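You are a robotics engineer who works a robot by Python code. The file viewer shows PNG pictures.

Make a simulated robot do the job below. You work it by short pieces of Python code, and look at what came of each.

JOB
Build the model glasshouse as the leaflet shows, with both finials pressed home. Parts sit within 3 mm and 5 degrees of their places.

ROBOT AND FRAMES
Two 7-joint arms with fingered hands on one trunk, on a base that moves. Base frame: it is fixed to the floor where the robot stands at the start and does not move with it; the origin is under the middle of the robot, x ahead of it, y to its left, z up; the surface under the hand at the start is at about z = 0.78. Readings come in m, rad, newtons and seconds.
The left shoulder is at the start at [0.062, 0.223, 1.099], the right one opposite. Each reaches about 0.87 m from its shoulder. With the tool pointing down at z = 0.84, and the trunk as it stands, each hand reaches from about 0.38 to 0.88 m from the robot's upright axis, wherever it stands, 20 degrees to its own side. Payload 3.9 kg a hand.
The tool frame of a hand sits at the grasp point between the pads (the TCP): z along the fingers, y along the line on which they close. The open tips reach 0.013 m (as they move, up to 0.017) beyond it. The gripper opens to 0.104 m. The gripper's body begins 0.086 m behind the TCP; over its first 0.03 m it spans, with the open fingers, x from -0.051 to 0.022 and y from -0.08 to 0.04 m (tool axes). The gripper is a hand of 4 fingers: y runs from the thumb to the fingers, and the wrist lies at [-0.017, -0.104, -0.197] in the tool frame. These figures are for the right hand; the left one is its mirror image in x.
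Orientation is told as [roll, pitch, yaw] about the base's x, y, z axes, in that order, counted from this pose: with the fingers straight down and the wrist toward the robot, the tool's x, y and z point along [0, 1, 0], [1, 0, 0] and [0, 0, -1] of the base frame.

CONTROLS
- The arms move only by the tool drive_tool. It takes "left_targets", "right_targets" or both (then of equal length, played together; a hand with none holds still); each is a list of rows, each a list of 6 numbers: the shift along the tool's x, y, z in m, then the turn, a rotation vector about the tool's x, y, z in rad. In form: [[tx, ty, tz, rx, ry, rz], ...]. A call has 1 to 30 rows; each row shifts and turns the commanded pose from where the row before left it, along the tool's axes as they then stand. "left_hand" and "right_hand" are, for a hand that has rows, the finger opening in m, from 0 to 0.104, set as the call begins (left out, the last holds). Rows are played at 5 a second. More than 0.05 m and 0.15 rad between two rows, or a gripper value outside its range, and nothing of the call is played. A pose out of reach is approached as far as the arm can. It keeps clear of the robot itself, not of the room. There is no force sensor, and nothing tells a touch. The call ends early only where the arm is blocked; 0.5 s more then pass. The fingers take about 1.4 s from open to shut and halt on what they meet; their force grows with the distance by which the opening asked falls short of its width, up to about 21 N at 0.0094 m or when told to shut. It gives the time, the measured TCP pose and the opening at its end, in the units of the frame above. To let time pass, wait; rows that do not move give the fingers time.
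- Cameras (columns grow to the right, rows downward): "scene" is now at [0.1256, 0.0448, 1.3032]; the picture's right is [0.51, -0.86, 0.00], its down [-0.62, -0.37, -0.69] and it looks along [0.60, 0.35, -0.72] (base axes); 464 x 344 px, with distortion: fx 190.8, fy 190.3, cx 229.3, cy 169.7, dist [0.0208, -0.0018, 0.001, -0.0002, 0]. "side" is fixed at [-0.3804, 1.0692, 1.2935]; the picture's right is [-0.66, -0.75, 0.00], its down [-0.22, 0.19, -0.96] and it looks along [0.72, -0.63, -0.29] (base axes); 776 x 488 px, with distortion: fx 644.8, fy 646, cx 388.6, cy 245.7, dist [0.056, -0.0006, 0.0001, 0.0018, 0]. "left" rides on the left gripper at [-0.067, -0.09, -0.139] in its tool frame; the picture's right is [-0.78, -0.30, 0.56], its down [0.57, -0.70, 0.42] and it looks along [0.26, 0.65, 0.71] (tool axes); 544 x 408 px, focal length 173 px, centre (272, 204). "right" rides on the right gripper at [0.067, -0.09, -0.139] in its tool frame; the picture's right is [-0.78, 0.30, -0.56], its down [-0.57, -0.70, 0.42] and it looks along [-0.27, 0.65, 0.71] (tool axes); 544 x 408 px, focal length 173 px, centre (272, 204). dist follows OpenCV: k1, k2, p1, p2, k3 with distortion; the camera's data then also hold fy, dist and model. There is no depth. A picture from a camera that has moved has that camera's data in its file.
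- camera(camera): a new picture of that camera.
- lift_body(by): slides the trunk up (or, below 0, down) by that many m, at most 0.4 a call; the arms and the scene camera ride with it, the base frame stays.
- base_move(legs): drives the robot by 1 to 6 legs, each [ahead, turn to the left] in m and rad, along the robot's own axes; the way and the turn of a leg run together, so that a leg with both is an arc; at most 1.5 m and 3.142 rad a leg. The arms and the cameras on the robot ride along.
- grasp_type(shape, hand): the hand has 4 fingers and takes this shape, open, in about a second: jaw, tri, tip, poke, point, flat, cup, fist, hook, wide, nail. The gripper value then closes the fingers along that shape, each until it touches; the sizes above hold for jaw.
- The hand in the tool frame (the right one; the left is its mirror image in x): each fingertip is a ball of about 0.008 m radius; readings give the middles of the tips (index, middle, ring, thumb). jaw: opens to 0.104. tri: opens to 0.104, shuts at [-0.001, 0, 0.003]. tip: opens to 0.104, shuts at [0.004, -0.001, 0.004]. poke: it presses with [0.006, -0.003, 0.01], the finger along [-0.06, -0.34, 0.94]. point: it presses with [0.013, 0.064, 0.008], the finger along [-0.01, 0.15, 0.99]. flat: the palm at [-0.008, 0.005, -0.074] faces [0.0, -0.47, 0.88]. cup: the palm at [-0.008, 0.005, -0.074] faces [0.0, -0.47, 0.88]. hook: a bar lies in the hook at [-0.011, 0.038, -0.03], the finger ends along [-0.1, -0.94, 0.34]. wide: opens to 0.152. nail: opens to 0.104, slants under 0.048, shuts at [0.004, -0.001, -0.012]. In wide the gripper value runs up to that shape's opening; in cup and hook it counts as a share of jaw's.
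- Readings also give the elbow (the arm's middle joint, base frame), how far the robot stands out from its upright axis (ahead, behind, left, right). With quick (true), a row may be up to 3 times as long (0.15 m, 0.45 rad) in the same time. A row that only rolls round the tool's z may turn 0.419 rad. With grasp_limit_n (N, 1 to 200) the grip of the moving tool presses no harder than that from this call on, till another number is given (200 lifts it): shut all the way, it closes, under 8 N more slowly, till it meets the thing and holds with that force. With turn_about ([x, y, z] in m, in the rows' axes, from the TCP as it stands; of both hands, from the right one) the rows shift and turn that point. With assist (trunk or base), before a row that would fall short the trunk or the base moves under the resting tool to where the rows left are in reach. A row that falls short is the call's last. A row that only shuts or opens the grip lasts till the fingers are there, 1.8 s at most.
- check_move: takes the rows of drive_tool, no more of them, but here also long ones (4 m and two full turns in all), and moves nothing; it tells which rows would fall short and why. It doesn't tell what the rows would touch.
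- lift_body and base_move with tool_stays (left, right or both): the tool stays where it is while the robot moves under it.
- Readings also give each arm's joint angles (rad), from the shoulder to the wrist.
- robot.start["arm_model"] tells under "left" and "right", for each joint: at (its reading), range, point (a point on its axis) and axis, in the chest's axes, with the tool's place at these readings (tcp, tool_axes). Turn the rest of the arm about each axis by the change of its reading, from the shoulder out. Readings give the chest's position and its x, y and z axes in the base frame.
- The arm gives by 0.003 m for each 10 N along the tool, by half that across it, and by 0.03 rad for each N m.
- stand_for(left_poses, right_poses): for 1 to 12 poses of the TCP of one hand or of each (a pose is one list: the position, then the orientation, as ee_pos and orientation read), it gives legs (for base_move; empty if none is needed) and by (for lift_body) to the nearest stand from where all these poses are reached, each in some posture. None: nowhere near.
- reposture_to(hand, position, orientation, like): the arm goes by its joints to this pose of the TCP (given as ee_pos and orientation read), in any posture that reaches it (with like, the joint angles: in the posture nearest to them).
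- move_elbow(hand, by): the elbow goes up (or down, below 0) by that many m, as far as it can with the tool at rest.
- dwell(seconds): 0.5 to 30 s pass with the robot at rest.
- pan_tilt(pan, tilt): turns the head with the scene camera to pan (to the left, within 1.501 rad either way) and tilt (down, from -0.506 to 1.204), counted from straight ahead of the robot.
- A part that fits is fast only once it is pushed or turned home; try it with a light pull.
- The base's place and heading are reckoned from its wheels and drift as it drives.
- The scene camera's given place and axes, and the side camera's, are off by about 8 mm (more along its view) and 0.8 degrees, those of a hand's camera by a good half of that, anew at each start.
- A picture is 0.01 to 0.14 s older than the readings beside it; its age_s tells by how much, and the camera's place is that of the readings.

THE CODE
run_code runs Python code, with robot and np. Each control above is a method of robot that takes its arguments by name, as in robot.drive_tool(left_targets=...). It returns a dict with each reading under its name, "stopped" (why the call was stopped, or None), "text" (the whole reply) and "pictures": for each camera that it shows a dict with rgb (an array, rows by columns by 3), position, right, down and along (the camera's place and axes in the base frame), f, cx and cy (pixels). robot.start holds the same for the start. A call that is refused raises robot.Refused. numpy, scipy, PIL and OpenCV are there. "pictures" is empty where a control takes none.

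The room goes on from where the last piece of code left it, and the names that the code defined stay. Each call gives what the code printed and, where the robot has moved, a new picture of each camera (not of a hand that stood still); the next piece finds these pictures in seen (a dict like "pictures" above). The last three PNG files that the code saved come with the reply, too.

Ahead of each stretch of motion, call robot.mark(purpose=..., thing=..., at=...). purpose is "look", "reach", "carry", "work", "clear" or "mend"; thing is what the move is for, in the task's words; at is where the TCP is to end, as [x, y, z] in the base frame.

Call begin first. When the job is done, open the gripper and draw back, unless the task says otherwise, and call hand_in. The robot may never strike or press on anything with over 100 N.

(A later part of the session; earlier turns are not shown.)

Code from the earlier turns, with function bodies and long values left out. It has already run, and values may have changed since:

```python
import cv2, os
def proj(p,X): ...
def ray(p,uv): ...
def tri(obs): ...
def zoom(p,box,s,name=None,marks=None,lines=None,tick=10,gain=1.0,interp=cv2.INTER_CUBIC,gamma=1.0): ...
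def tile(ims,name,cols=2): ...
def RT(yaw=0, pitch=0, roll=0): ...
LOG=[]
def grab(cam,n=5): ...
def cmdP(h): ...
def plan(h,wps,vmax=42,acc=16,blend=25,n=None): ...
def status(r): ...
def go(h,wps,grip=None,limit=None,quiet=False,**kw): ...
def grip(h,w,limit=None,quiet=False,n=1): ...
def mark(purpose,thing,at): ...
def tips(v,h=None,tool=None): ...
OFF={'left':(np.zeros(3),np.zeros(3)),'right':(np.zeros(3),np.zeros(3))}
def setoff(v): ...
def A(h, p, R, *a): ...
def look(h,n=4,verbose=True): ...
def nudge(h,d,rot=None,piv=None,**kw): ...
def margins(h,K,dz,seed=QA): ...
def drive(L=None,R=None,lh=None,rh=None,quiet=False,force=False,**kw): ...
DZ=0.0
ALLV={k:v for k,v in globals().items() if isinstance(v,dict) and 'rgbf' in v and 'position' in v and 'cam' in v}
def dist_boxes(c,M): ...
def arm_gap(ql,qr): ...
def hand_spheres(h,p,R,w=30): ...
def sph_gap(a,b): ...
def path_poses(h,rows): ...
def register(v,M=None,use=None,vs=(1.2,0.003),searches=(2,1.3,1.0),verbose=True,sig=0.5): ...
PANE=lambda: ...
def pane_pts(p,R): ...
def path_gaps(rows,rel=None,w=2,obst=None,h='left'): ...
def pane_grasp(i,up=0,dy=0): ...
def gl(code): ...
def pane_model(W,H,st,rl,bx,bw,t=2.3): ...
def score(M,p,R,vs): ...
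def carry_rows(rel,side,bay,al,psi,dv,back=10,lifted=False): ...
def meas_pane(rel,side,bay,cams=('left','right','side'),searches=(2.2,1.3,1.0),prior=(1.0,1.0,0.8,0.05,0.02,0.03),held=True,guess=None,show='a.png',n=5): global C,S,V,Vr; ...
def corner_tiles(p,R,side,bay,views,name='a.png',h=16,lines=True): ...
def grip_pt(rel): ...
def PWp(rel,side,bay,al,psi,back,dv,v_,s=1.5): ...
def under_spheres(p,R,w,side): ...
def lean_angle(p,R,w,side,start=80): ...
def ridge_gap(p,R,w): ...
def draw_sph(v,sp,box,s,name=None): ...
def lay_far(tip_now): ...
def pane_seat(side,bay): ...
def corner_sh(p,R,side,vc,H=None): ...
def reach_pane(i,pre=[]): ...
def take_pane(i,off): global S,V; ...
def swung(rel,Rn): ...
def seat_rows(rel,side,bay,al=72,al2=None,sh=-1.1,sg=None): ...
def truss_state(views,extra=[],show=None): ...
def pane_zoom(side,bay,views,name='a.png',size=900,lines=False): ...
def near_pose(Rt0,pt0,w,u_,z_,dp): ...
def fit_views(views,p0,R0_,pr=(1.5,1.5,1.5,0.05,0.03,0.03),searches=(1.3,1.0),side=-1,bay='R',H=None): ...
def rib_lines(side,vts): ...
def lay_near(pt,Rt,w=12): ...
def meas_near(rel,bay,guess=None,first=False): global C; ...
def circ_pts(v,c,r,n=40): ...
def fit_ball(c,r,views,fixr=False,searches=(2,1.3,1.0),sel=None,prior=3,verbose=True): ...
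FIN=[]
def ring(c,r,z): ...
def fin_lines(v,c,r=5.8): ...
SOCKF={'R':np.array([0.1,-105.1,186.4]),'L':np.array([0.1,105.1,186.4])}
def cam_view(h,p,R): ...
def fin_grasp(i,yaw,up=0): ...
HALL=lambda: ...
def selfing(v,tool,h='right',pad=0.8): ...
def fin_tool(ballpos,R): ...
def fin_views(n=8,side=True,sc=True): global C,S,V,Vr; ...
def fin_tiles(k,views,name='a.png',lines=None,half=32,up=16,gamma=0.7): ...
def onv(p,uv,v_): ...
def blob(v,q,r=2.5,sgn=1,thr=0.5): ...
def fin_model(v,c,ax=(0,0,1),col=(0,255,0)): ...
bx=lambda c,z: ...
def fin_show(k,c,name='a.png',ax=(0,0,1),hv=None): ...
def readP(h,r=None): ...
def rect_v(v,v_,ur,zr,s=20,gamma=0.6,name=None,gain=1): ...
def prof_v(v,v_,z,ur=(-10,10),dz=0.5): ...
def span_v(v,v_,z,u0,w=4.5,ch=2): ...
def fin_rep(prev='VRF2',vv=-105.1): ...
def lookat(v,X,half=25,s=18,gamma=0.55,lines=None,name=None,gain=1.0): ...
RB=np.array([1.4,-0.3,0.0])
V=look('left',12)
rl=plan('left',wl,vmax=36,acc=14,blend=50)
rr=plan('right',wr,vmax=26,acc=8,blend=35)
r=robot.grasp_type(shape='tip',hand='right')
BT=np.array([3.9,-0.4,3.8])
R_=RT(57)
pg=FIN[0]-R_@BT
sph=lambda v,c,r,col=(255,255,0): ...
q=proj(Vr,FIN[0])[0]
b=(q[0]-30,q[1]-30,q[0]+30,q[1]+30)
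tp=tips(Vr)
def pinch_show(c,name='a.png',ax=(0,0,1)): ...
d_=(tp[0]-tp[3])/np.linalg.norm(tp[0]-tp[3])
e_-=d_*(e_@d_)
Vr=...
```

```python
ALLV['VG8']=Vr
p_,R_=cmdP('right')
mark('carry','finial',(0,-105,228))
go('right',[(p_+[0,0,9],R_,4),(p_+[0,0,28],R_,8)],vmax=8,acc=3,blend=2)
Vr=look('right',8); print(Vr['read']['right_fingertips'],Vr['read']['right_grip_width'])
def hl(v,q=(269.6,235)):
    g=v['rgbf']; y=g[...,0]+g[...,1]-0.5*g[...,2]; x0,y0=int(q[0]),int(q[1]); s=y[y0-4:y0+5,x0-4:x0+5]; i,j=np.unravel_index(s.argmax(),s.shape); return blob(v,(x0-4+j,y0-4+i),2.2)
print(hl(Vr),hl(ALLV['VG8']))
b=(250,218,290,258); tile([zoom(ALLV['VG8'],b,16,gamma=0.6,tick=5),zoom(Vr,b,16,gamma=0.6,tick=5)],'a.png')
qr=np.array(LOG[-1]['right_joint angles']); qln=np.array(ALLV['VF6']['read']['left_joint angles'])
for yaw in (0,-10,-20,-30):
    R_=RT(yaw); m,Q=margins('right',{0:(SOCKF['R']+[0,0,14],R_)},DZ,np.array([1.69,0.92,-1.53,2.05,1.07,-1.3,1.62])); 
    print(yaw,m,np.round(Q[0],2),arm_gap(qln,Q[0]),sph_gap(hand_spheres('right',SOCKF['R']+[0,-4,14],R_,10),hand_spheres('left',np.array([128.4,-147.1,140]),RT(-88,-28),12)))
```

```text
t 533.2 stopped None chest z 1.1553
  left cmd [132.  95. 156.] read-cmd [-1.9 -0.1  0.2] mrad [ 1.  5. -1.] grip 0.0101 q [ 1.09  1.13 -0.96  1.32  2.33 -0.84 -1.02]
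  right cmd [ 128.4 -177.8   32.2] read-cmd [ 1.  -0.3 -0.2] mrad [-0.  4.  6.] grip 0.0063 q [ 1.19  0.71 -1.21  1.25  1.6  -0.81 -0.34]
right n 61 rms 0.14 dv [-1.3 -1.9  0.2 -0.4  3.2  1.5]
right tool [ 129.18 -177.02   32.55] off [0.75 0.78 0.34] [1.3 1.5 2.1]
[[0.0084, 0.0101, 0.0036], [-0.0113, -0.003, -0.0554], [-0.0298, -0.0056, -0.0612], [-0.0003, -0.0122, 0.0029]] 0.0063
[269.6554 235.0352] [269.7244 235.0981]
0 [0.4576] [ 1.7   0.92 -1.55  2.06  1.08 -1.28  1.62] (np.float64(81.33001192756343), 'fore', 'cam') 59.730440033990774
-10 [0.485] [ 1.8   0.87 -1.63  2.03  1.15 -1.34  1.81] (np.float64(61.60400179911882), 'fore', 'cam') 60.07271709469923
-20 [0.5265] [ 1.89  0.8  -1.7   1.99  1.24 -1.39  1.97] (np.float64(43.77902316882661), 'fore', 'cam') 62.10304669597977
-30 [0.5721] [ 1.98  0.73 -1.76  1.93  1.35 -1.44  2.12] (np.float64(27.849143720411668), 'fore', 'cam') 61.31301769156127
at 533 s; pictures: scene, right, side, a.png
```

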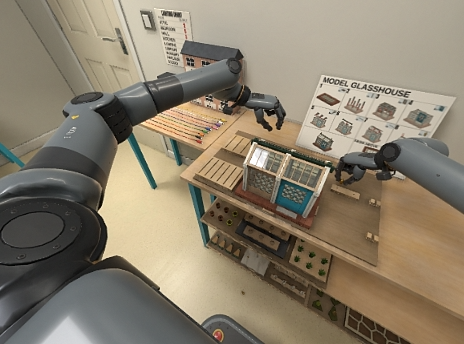

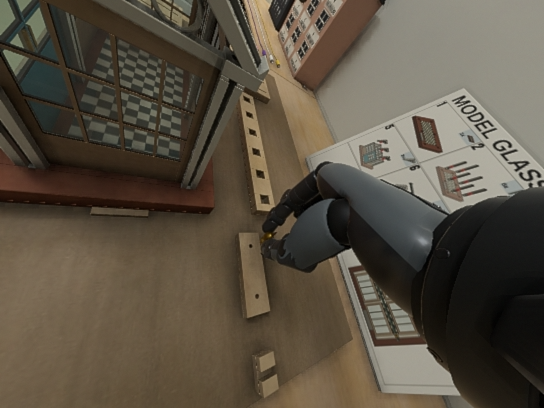

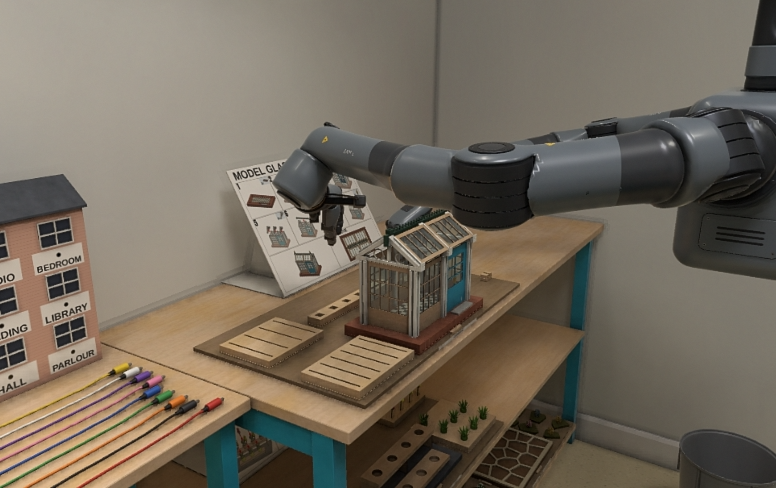

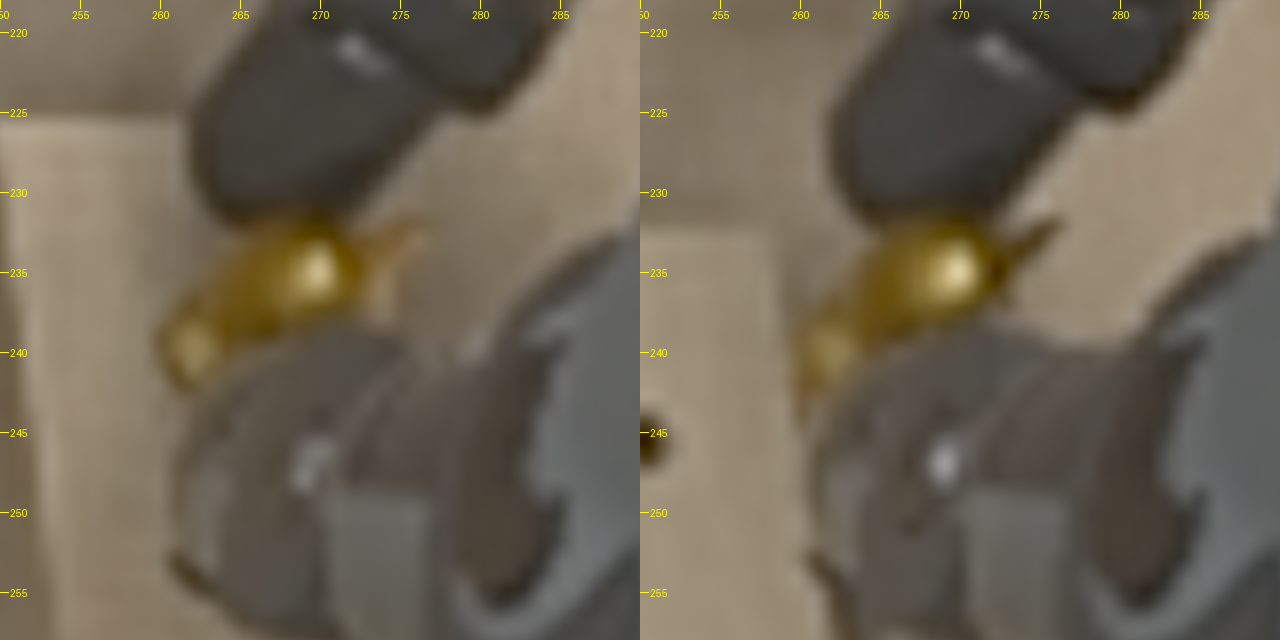

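```python
ALLV['VG9']=Vr
BT=np.array([4.1,-0.6,4.0]); RI=RT(-12)
OFF['right']=(np.array([1.4,-0.3,0.0]),np.zeros(3))
ph=SOCKF['R']+[0,0,33]-RI@BT; print(ph)
wr=[((112,-185,170),RT(48)),((62,-158,238),RT(18)),A('right',ph+[2,-3,14],RT(-10),14),A('right',ph,RI,8)]
rr=plan('right',wr,vmax=26,acc=7,blend=[45,25,8]); print(len(rr))
print([(round(min(dist_boxes(c,HALL())-r_ for c,r_ in hand_spheres('right',p_,R_,8))),round(dist_boxes(p_+R_@(BT+[0,0,17.6]),HALL()))) for p_,R_ in path_poses('right',rr)])
drive(R=rr)
fin_views(side=False); print(hl(Vr),readP('right'))
cb=readP('right')+RB+RI@BT; print(cb)
tile([rect_v(V,-105.1,(-20,20),(178,238),11),zoom(Vr,(243,215,293,265),13.2,gamma=0.6,tick=5)],'a.png')
```

```text
[  -0.1655 -109.2352  223.4   ]
28
[(59, 65), (64, 68), (64, 74), (63, 88), (65, 88), (64, 83), (65, 79), (66, 75), (68, 73), (71, 73), (74, 73), (80, 76), (77, 76), (73, 74), (69, 69), (66, 65), (61, 60), (57, 54), (52, 49), (49, 43), (46, 39), (44, 35), (42, 32), (41, 30), (41, 29), (38, 26), (31, 19), (27, 15)]
t 539.2 stopped None chest z 1.1595
  left cmd [132.  95. 156.] read-cmd [-1.8  0.4  0.3] mrad [ 1.  5. -1.] grip 0.0101 q [ 1.08  1.12 -0.96  1.31  2.33 -0.84 -1.03]
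  right cmd [  -1.6 -108.9  223.4] read-cmd [ 1.7  0.2 -0.3] mrad [-3.  2.  6.] grip 0.0071 q [ 1.53  0.82 -1.3   2.01  1.03 -1.6   1.7 ]
left tool [129.84  96.62 156.81] off [-2.16  1.62  0.81] [-0.2  4.4 -0.3]
right tool [   0.45 -109.6   222.72] off [ 2.02 -0.67 -0.68] [-4.   0.3  4.7]
right tool [  -1.46 -108.5   223.83] off [0.1  0.43 0.43] [-8.8 -7.6  4.3]
0.0071 [[0.0084, 0.0101, 0.0036], [-0.0113, -0.003, -0.0554], [-0.0298, -0.0056, -0.0612], [-0.0003, -0.0133, 0.0031]]
[269.5554 236.5295] [   0.1218 -108.7084  223.0744]
[   1.7873 -104.8732  219.0744]
at 539 s; pictures: scene, right, side, a.png
```

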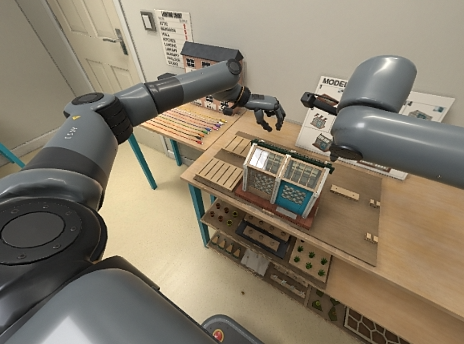

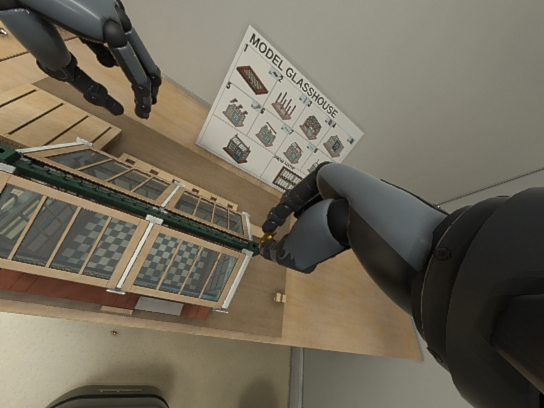

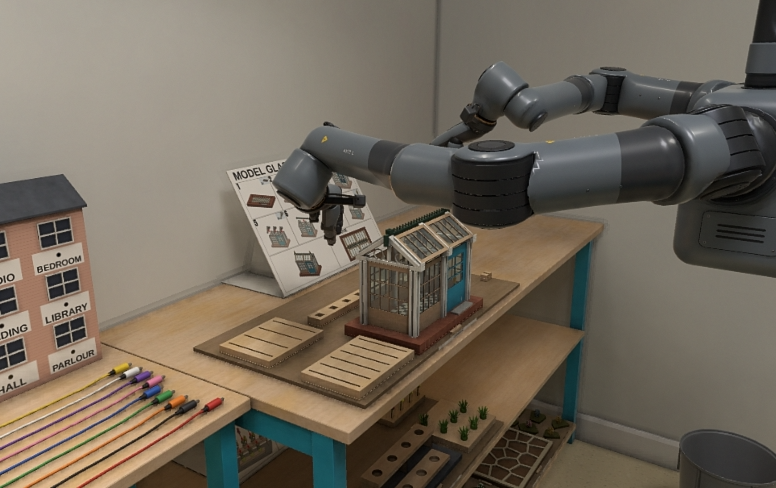

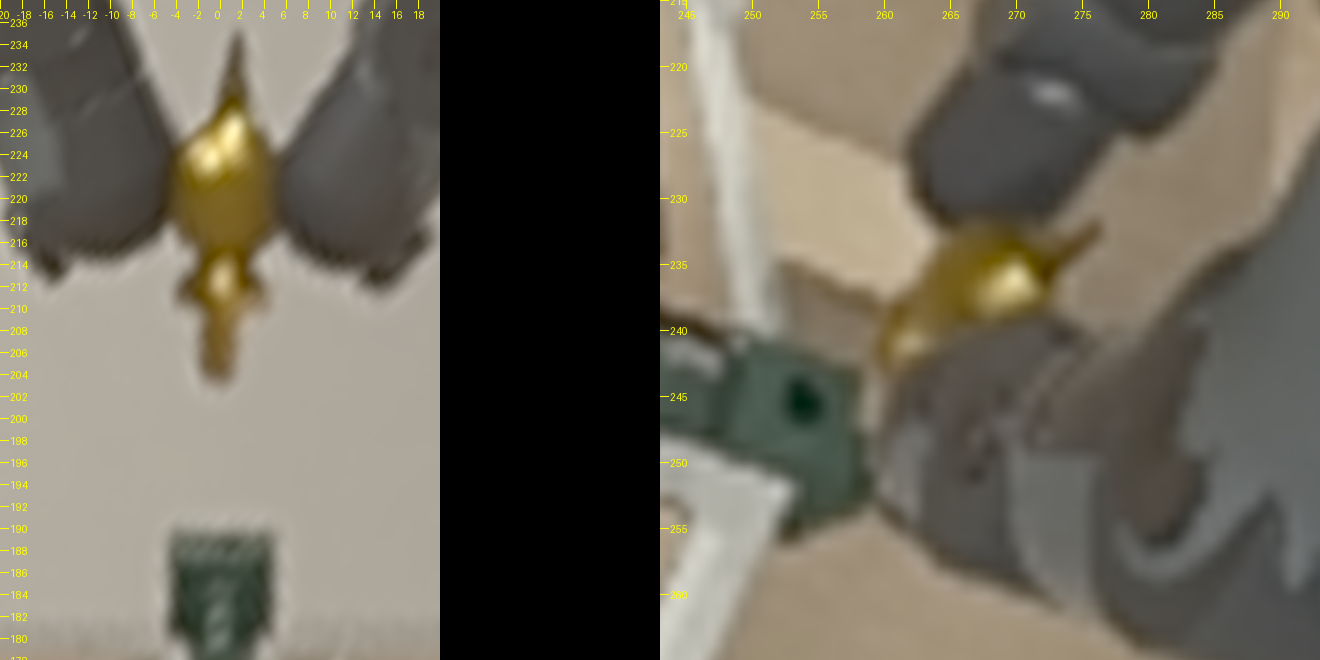

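```python
ALLV['VH0']=V; ALLV['VRH0']=Vr; Vfar=V
qr=np.array(LOG[-1]['right_joint angles']); print(arm_gap(qln,qr))
R_=RT(-88,-28); PNEAR=(np.array([130,-147,140.]),R_)
rows=plan('left',[((150,10,152),RT(-74,-26)),PNEAR],vmax=32,acc=10,blend=50); g=path_gaps(rows,w=12,obst=HALL()); print(g)
assert min(a for a,b,c in g)>18 and min(c for a,b,c in g)>30 and arm_gap(qln,qr)[0]>30
mark('look','finial',PNEAR[0])
drive(L=rows)
V=look('left',12); register(V,HALL(),searches=(3,2,1.3,1.0)); Vr=look('right',8); register(Vr,HALL())
TG=np.array([0,-105.1,207.]); print(readP('right'),hl(Vr))
tile([lookat(V,TG,30,14),lookat(Vfar,TG,30,14)],'a.png')
```

```text
(np.float64(68.81851515164219), 'fore', 'cam')
[(46, 0, 183), (46, 0, 172), (51, 0, 156), (45, 0, 135), (38, 0, 114), (37, 0, 94), (39, 0, 77), (39, 0, 68), (39, 0, 68), (39, 0, 66), (39, 0, 65)]
t 541.7 stopped None chest z 1.159
  left cmd [ 130. -147.  140.] read-cmd [-1.  0. -0.] mrad [-3. -4.  1.] grip 0.0101 q [ 1.31  0.45 -0.92  0.74  2.27 -1.13 -1.29]
  right cmd [  -1.6 -108.9  223.4] read-cmd [ 1.9  0.1 -0.2] mrad [-3.  2.  6.] grip 0.0047 q [ 1.53  0.83 -1.3   2.01  1.03 -1.6   1.7 ]
left n 12 rms 0.09 dv [ 0.4  0.2 -2.7 -1.   0.2 -0. ]
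left tool [ 128.01 -144.47  139.6 ] off [-1.99  2.53 -0.4 ] [-2.9 -3.3  2.1]
reg left 80 med 0.36 bias -0.11 dv [-0.9 -0.8 -2.7 -3.3  3.2  0.7]
right n 71 rms 0.14 dv [ 0.6 -0.5 -0.6  0.2  0.8  0.4]
right tool [   0.66 -109.73  222.87] off [ 2.23 -0.8  -0.53] [-4.   0.6  5.4]
reg right 250 med 0.19 bias 0.09 dv [-1.1  1.4 -2.8  6.3  7.6  1.3]
[   0.2849 -108.8613  223.1744] [269.5389 236.9304]
at 542 s; pictures: scene, left, side, a.png
```

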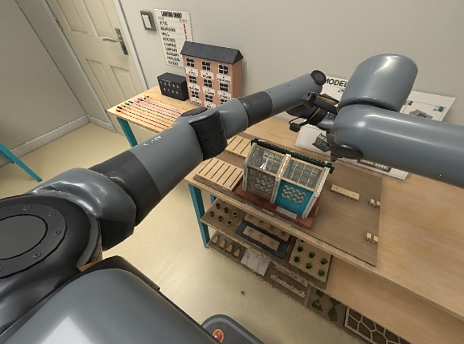

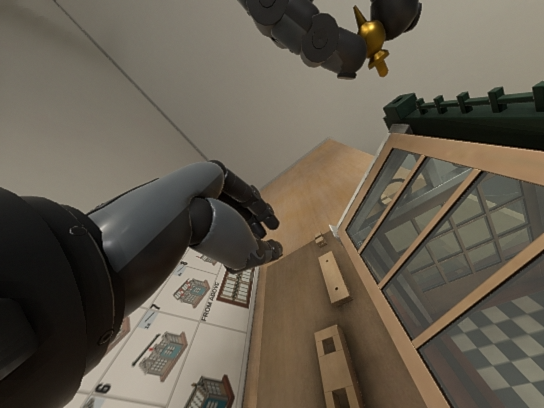

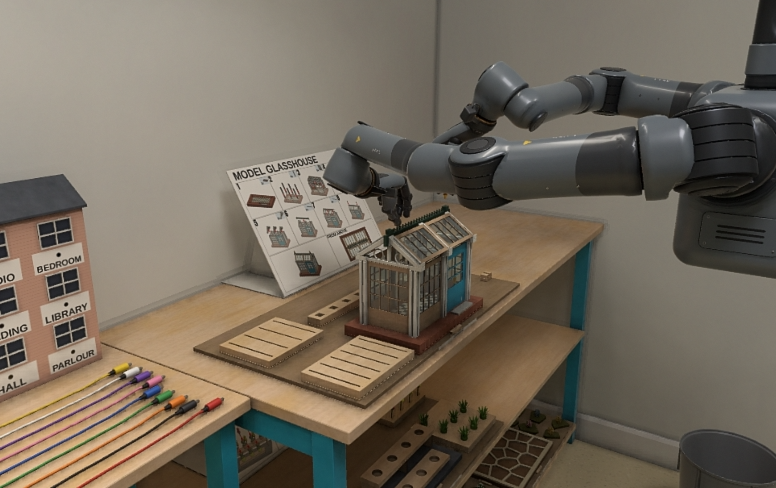

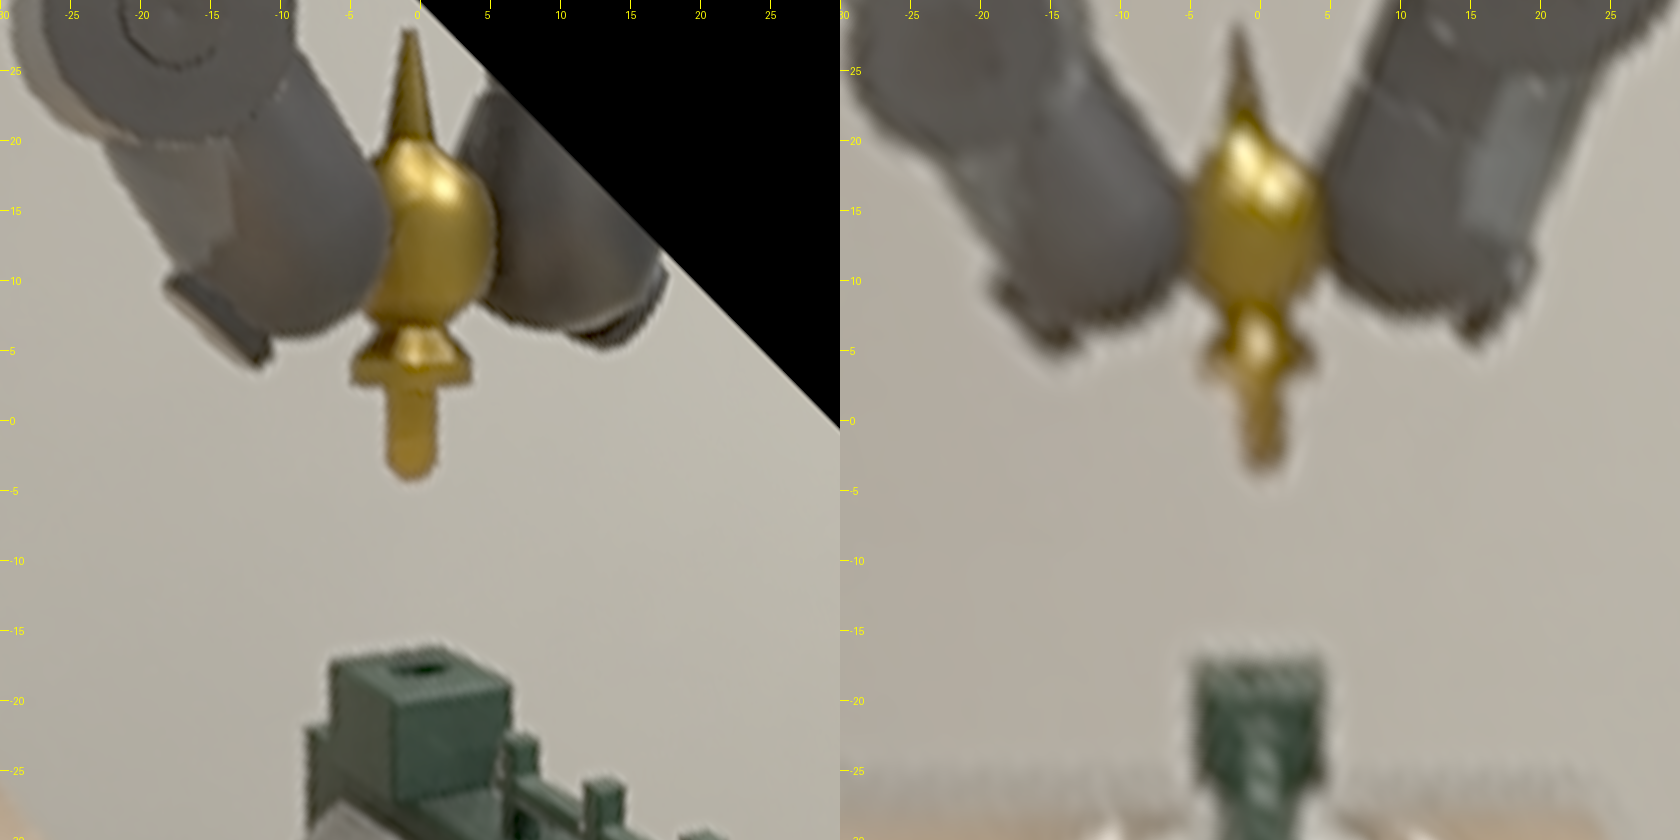

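```python
ALLV['VH1']=V; ALLV['VRH1']=Vr
print(Vr['read']['right_fingertips'])
b=(248,222,282,256); tile([zoom(ALLV['VG9'],b,16,gamma=0.6,tick=5),zoom(ALLV['VRH0'],b,16,gamma=0.6,tick=5),zoom(Vr,b,16,gamma=0.6,tick=5)],'a.png',3)
def la_frame(v,X):
    d=np.array(X,float)-v['position']; L=np.linalg.norm(d); d/=L; e2=np.array([0,0,1.])-d*d[2]; e2/=np.linalg.norm(e2); return d,np.cross(d,e2),e2,L
def la_px(v,X,a,b): d,e1,e2,L=la_frame(v,X); return proj(v,np.array(X,float)+a*e1+b*e2)[0]
def la_span(v,X,b,a0=0,w=5,db=0.4):
    d,e1,e2,L=la_frame(v,X); a=np.arange(a0-w,a0+w,0.05); G=0
    for t in np.linspace(-db,db,5):
        q=proj(v,np.array(X,float)+a[:,None]*e1+(b+t)*e2).astype(np.float32); G=G+cv2.remap(v['rgbf'],q[None,:,0],q[None,:,1],cv2.INTER_CUBIC)[0]/5
    g=G[:,2]; bg=max(g[:10].mean(),g[-10:].mean()); th=(bg+g.min())/2; k=np.where(g<th)[0]; return round((a[k[0]]+a[k[-1]])/2,2),round(a[k[-1]]-a[k[0]],2)
for v in (V,Vfar): print([la_span(v,TG,b_,0,4) for b_ in (-2.5,-1,1,23,25)],[la_span(v,TG,b_,0,7.5) for b_ in (-19.5,-20.5)])
print(la_frame(V,TG),la_frame(Vfar,TG))
print(blob(Vr,(253.8,245.4),3,-1),blob(ALLV['VRH0'],(253.8,245.4),3,-1))
```

```text
[[0.0084, 0.0101, 0.0036], [-0.0113, -0.003, -0.0554], [-0.0298, -0.0056, -0.0612], [-0.0006, -0.0129, 0.0028]]
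[(np.float64(-0.63), np.float64(3.65)), (np.float64(-0.65), np.float64(3.6)), (np.float64(-0.63), np.float64(3.65)), (np.float64(-0.75), np.float64(2.6)), (np.float64(-0.75), np.float64(1.9))] [(np.float64(0.02), np.float64(13.15)), (np.float64(-0.0), np.float64(13.1))]
[(np.float64(0.3), np.float64(3.0)), (np.float64(0.25), np.float64(3.3)), (np.float64(0.12), np.float64(3.35)), (np.float64(-1.23), np.float64(2.75)), (np.float64(-1.35), np.float64(1.8))] [(np.float64(-0.1), np.float64(9.5)), (np.float64(-0.13), np.float64(9.35))]
(array([-0.4469, -0.8859, -0.1241]), array([-0.8928,  0.4504,  0.    ]), array([-0.0559, -0.1108,  0.9923]), np.float64(118.56752580428842)) (array([-0.0059, -0.9911, -0.1327]), array([-1.   ,  0.006,  0.   ]), array([-0.0008, -0.1327,  0.9912]), np.float64(299.2799531693053))
[253.6487 245.4807] [253.8584 245.4588]
at 542 s; pictures: a.png
```

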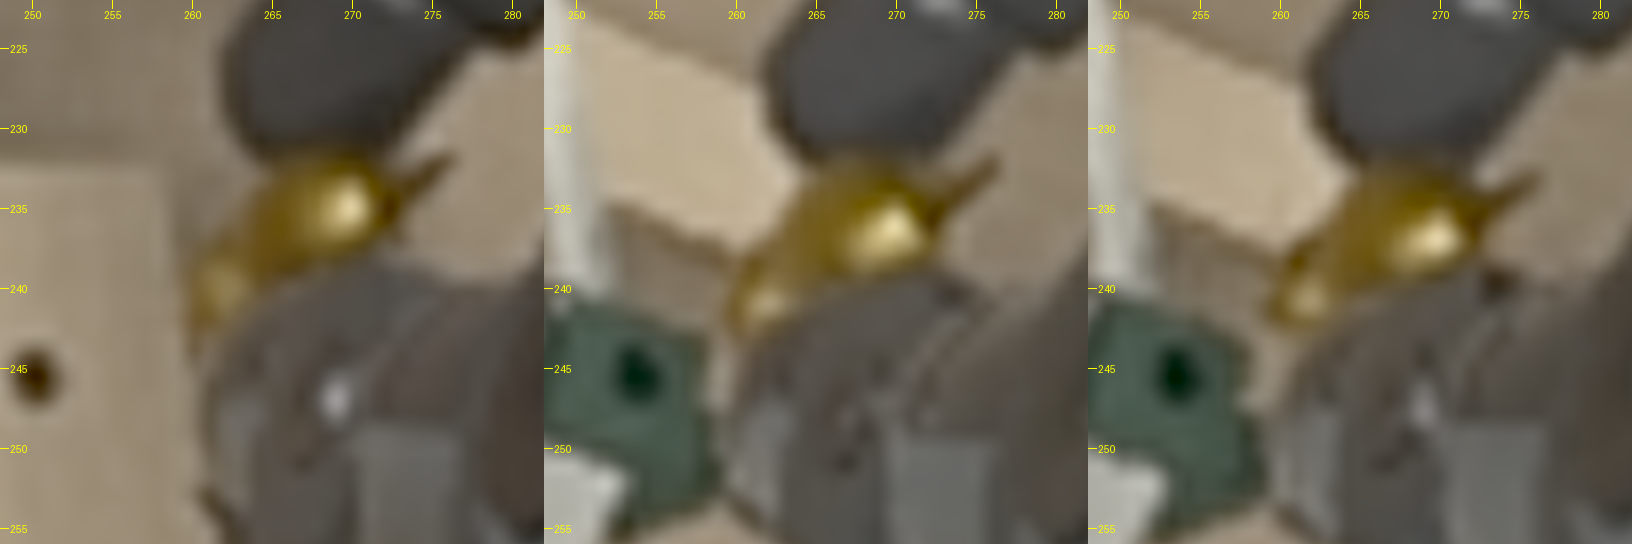

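```python
PROF=np.array([(-17.4,0.6),(-16.9,1.3),(-15.8,1.78),(-13,1.78),(-10.55,1.78),(-10.5,4.2),(-9.1,4.2),(-6.5,2.3),(-5.7,3.3),(-4.2,4.7),(-2.2,5.6),(0,5.9),(2.2,5.55),(4.2,4.6),(5.8,3.2),(7.1,1.75),(11,1.15),(14.7,0.55)])
def fin_rings(c,ax,prof=None,n=25):
    ax=np.array(ax,float); ax/=np.linalg.norm(ax); e1=np.cross([0.3,0.8,0.1],ax); e1/=np.linalg.norm(e1); e2=np.cross(ax,e1); t=np.linspace(0,2*np.pi,n)
    return [np.array(c)+z*ax+r*(np.cos(t)[:,None]*e1+np.sin(t)[:,None]*e2) for z,r in (PROF if prof is None else prof)]
def fin_outline(v,c,ax,col=(0,255,0)):
    # silhouette as 3D polyline (points on rays)
    q0=proj(v,c)[0]; s=12; W=100*s; m=np.zeros((W,W),np.uint8); R_=[(proj(v,X)-q0+50)*s for X in fin_rings(c,ax)]
    for a,b in zip(R_[:-1],R_[1:]): cv2.fillConvexPoly(m,cv2.convexHull(np.r_[a,b].astype(np.int32)),255)
    cn=max(cv2.findContours(m,cv2.RETR_EXTERNAL,cv2.CHAIN_APPROX_SIMPLE)[0],key=len)[:,0]/s-50+q0; cn=np.r_[cn,cn[:1]]
    return (v['position']+ray(v,cn)*np.linalg.norm(np.array(c)-v['position']),col)
def anchor(v,X,q):   # shift the camera so that X falls on pixel q
    u=dict(v); d=ray(v,[q])[0]; w=np.array(X,float)-v['position']; u['position']=v['position']+(w-d*(w@d)); return u
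Vrc=look('right',8)
Vra=anchor(Vrc,SOCKF['R'],blob(Vrc,(253.7,245.4),3,-1)); Va=anchor(V,SOCKF['R'],la_px(V,TG,-0.05,-17.75))
print(Vra['position']-Vrc['position'],Va['position']-V['position'])
sp_,e=tri([(Va,la_px(V,TG,-0.75,27.8)),(Vra,(276.2,232.9))]); print('spike',sp_,e)
st_=tri([(Va,la_px(V,TG,-0.63,-4.3)),(Vra,(259.6,242.6))]); print('stem',st_)
ax_=sp_-st_[0]; print(np.linalg.norm(ax_)); ax_/=np.linalg.norm(ax_); cb=sp_-14.7*ax_; print(cb,ax_)
b=(248,222,282,256)
tile([zoom(Vra,b,22,gamma=0.6,tick=5,lines=[fin_outline(Vra,cb,ax_),bx(SOCKF['R'],186.4)]),lookat(Va,TG,28,13.4,lines=[fin_outline(Va,cb,ax_),bx(SOCKF['R'],186.4),ring(SOCKF['R'],2.1,186.4)])],'a.png')
```

```text
right n 71 rms 0.14 dv [ 0.6 -0.5 -0.6  0.2  0.8  0.4]
right tool [   0.66 -109.74  222.85] off [ 2.23 -0.81 -0.55] [-3.9  0.6  5.5]
[ 0.1226  1.0684 -0.4478] [ 0.3127  0.5353 -2.2098]
spike [   1.0452 -105.1498  232.1762] [array([-0.6,  0.1]), array([-0.2,  0.2])]
stem (array([   0.2589, -105.473 ,  200.1136]), [array([ 0.8, -0.1]), array([ 0.2, -0.2])])
32.07384194753698
[   0.6848 -105.2979  217.4814] [0.0245 0.0101 0.9996]
at 542 s; pictures: a.png
```

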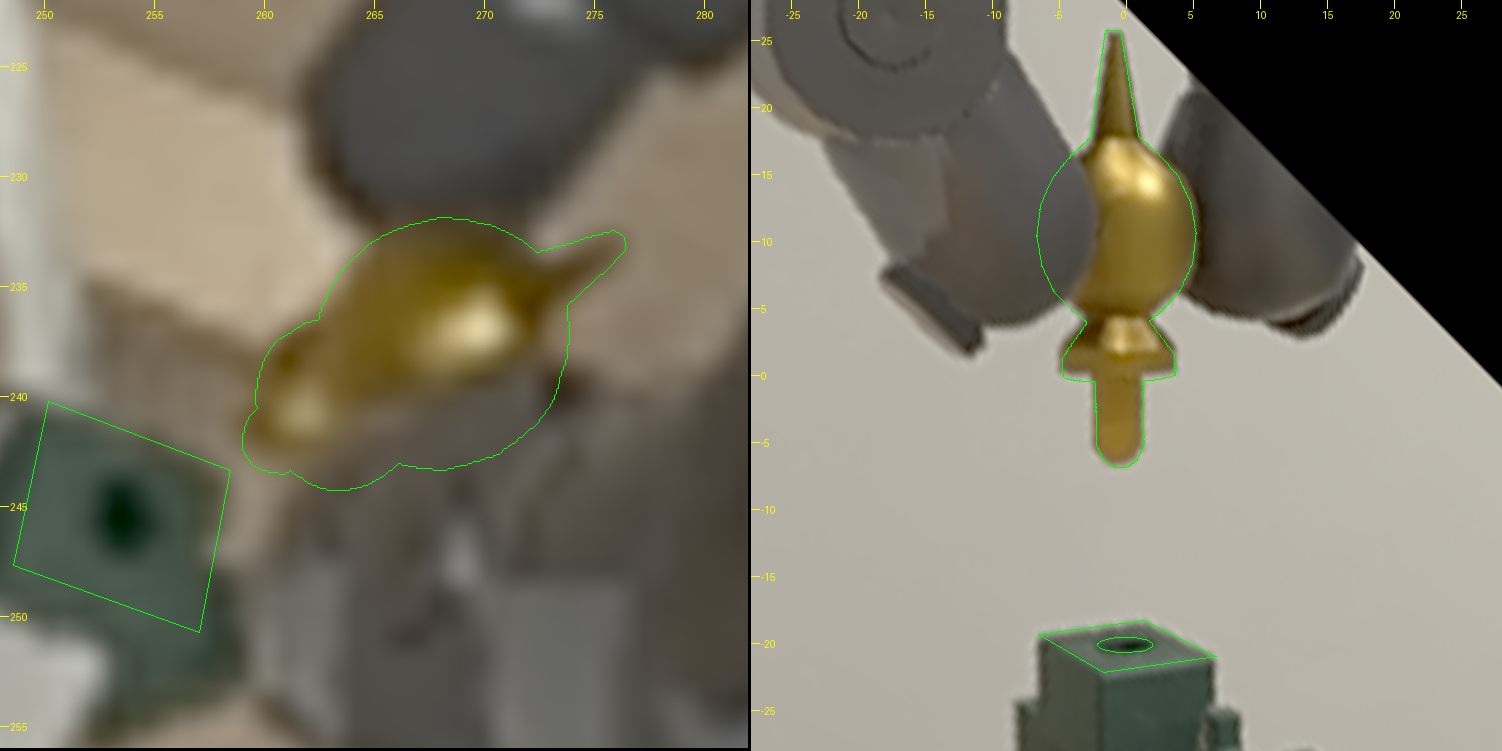

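```python
FREF=(readP('right'),cb.copy(),ax_.copy()); RTG=readP('right')+[-0.45,0.3,-13.7]; Va0=Va
mark('carry','finial',cmdP('right')[0]+[0.8,0.5,-12.2])
p_,R_=cmdP('right'); go('right',[(p_+[0.8,0.5,-5],R_),(p_+[0.8,0.5,-12.2],R_)],vmax=4,acc=2,blend=2)
def same_cam(v,ref):
    u=dict(v)
    for k in ('position','right','down','along'): u[k]=ref[k]
    return u
def near_rep(k='R',ref=None,name='a.png',half=19,n=8):
    global V,Vr,Va
    ref=Va0 if ref is None else ref
    V=grab('left',n); Va=same_cam(V,ref); Vr=grab('right',n); X=SOCKF[k]+[0,0,12]
    cb=FREF[1]+readP('right')-FREF[0]
    print('read-target',np.round(readP('right')-RTG,2),'ball by reading',np.round(cb,2),'hl',hl(Vr),Vr['read']['right_fingertips'],Vr['read']['right_grip_width'])
    tile([lookat(Va,X,half+3,380/(half+3)),lookat(Va,X,half+3,380/(half+3),lines=[fin_outline(Va,cb,FREF[2]),bx(SOCKF[k],186.4),ring(SOCKF[k],2.1,186.4)])],name)
    b=(248,222,282,256); tile([zoom(ALLV['VRH1'],b,16,gamma=0.6,tick=5),zoom(Vr,b,16,gamma=0.6,tick=5)],'b.png')
near_rep()
```

```text
t 543.1 stopped None chest z 1.159
  left cmd [ 130. -147.  140.] read-cmd [-0.9  0.4  0.1] mrad [-3. -4.  1.] grip 0.0101 q [ 1.31  0.45 -0.92  0.75  2.27 -1.12 -1.29]
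  right cmd [  -0.8 -108.4  211.2] read-cmd [ 1.  -0.5 -0.3] mrad [-3.  2.  6.] grip 0.0055 q [ 1.51  0.82 -1.31  2.01  1.01 -1.59  1.71]
read-target [ 0.42 -0.4   1.4 ] ball by reading [   0.66 -105.39  205.18] hl [269.2777 236.6966] [[0.0084, 0.0101, 0.0036], [-0.0113, -0.003, -0.0554], [-0.0298, -0.0056, -0.0612], [-0.0004, -0.0132, 0.0035]] 0.0055
at 543 s; pictures: scene, right, side, a.png, b.png
```

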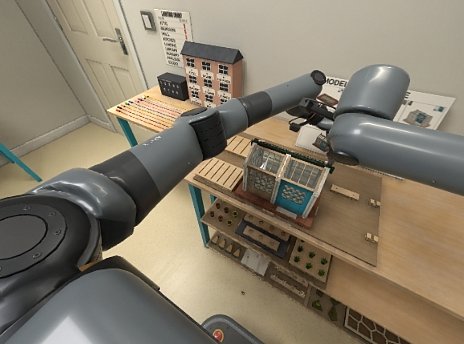

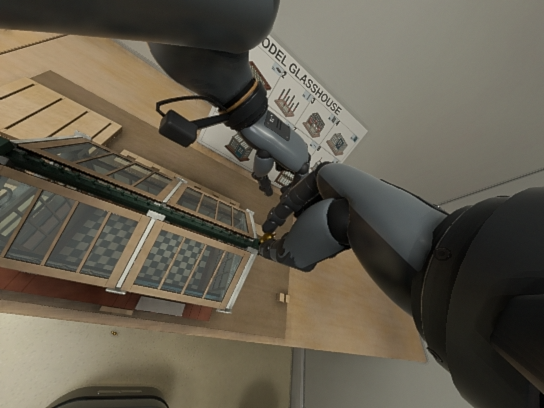

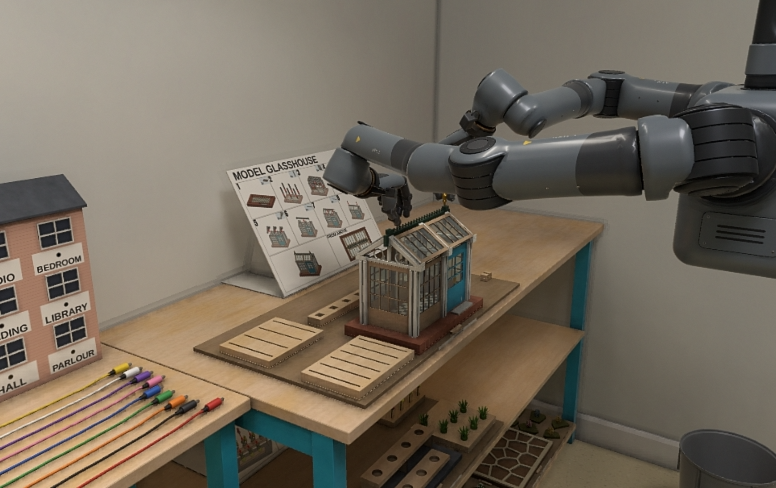

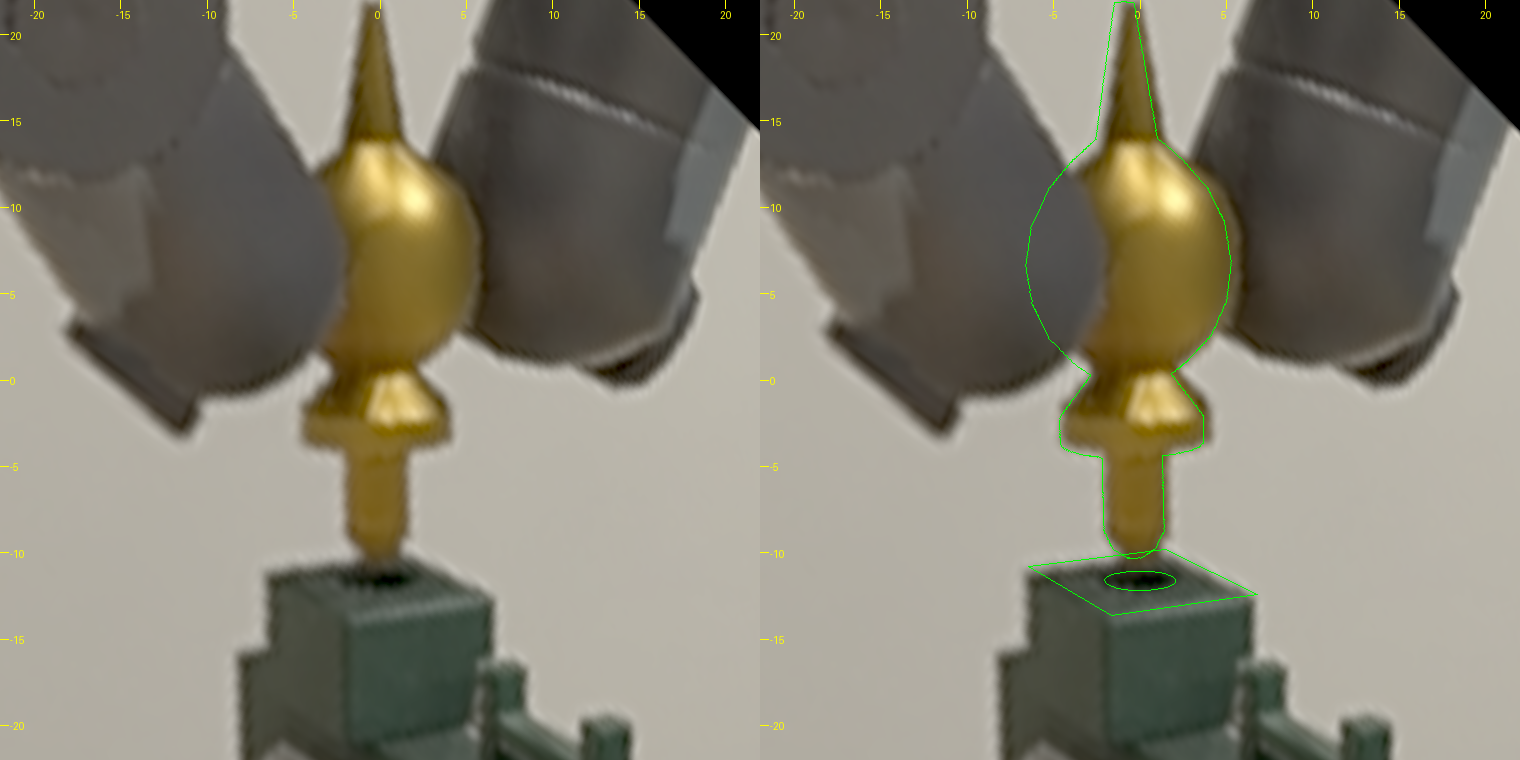

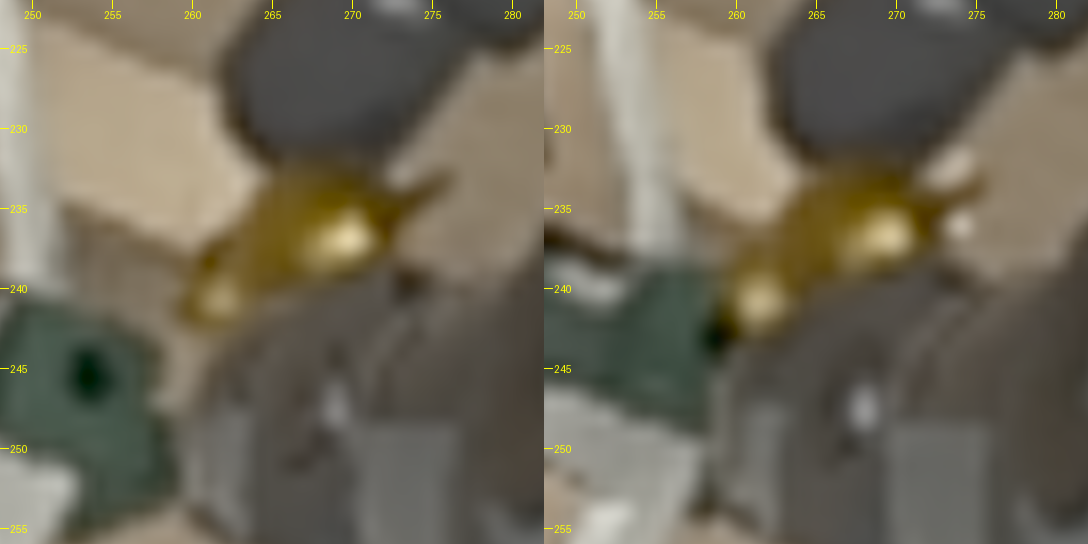

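```python
ALLV['VH2']=Va; ALLV['VRH2']=Vr
mark('work','finial',cmdP('right')[0]+[0,0,-4.5])
nudge('right',[0,0.1,-4.5],vmax=1.5,acc=1.5)
near_rep()
```

```text
t 544.4 stopped None chest z 1.1591
  left cmd [ 130. -147.  140.] read-cmd [-0.7 -0.4  0.2] mrad [-2. -4.  7.] grip 0.0101 q [ 1.31  0.44 -0.92  0.74  2.27 -1.13 -1.29]
  right cmd [  -0.8 -108.3  206.7] read-cmd [-0.5  0.5  2.4] mrad [-3. -0.  6.] grip 0.0057 q [ 1.51  0.82 -1.32  2.01  1.   -1.59  1.71]
read-target [-1.13  0.69 -0.4 ] ball by reading [  -0.9  -104.3   203.38] hl [269.5682 236.5357] [[0.0084, 0.0101, 0.0036], [-0.0113, -0.003, -0.0554], [-0.0298, -0.0056, -0.0612], [-0.0004, -0.0132, 0.0035]] 0.0057
at 544 s; pictures: scene, side, a.png, b.png
```

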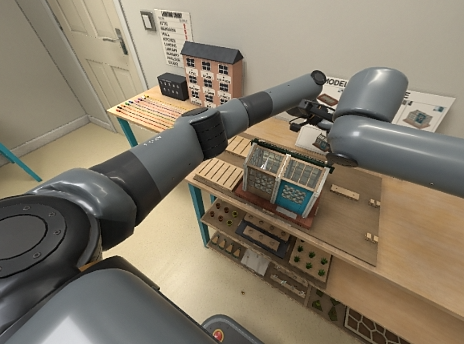

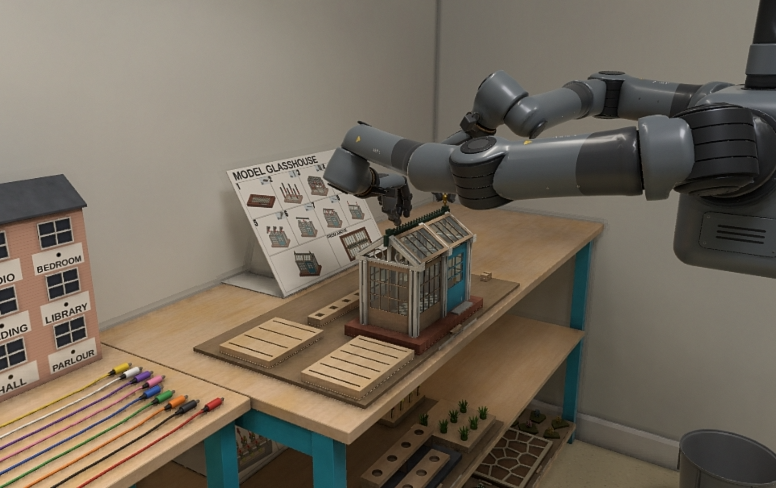

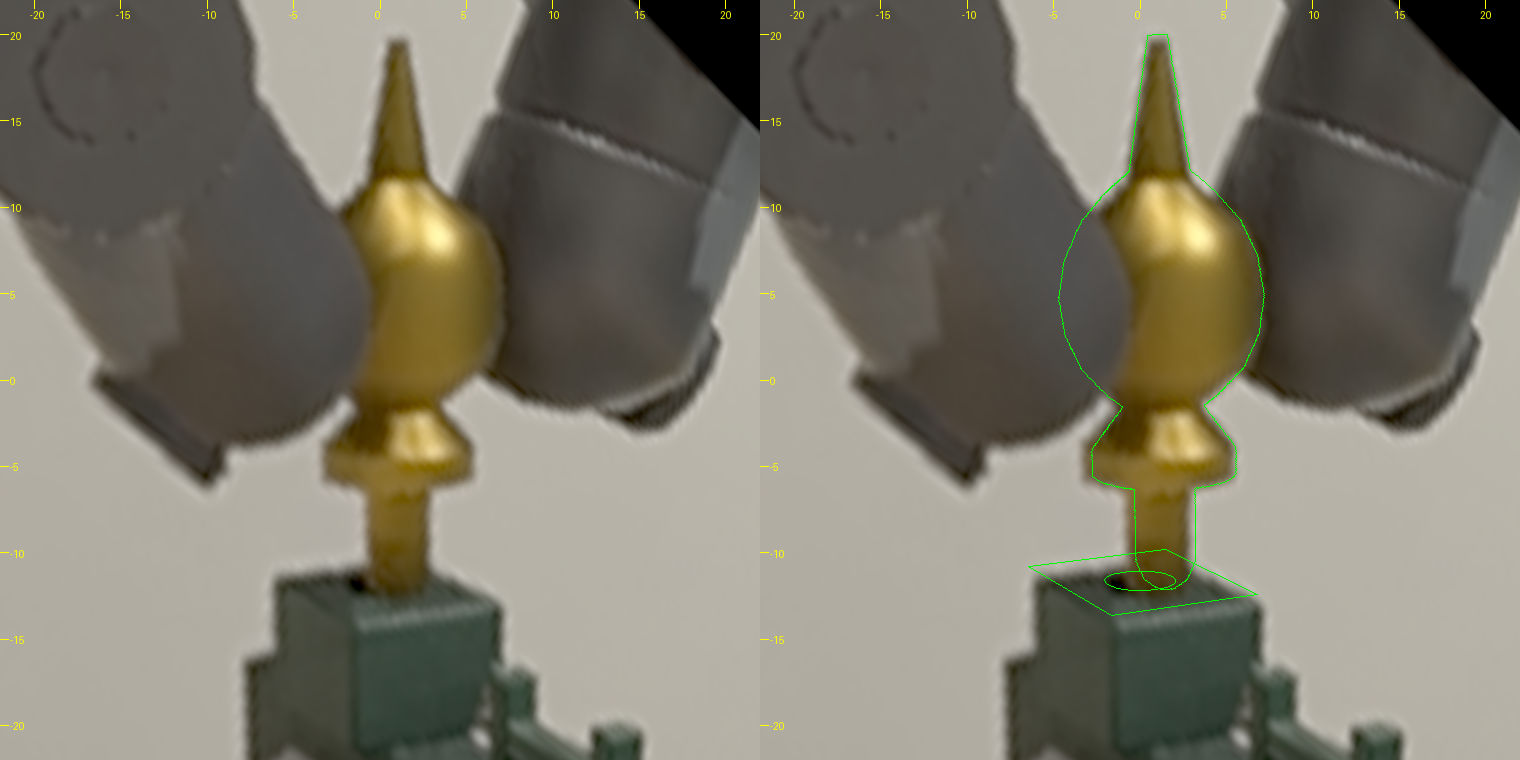

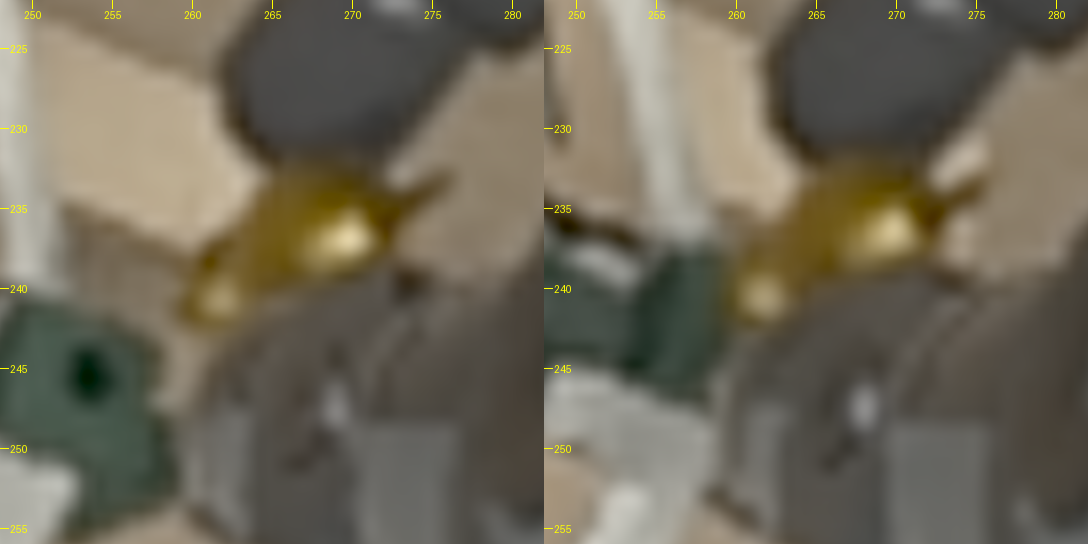

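```python
ALLV['VH3']=Va; ALLV['VRH3']=Vr
nudge('right',[0.4,-0.3,-0.8],vmax=1,acc=1.5)
near_rep()
```

```text
t 545.3 stopped None chest z 1.1593
  left cmd [ 130. -147.  140.] read-cmd [-1.2  0.5  0.5] mrad [-3. -2.  0.] grip 0.0101 q [ 1.31  0.44 -0.92  0.74  2.27 -1.13 -1.29]
  right cmd [  -0.4 -108.6  205.9] read-cmd [ 0.7 -0.5  1.8] mrad [-2. -4.  6.] grip 0.0054 q [ 1.51  0.82 -1.32  2.01  1.   -1.59  1.71]
read-target [ 0.46 -0.62 -1.8 ] ball by reading [   0.7  -105.61  201.98] hl [270.1412 236.3095] [[0.0084, 0.0101, 0.0036], [-0.0113, -0.003, -0.0554], [-0.0298, -0.0056, -0.0612], [-0.0003, -0.0118, 0.003]] 0.0054
at 545 s; pictures: scene, side, a.png, b.png
```

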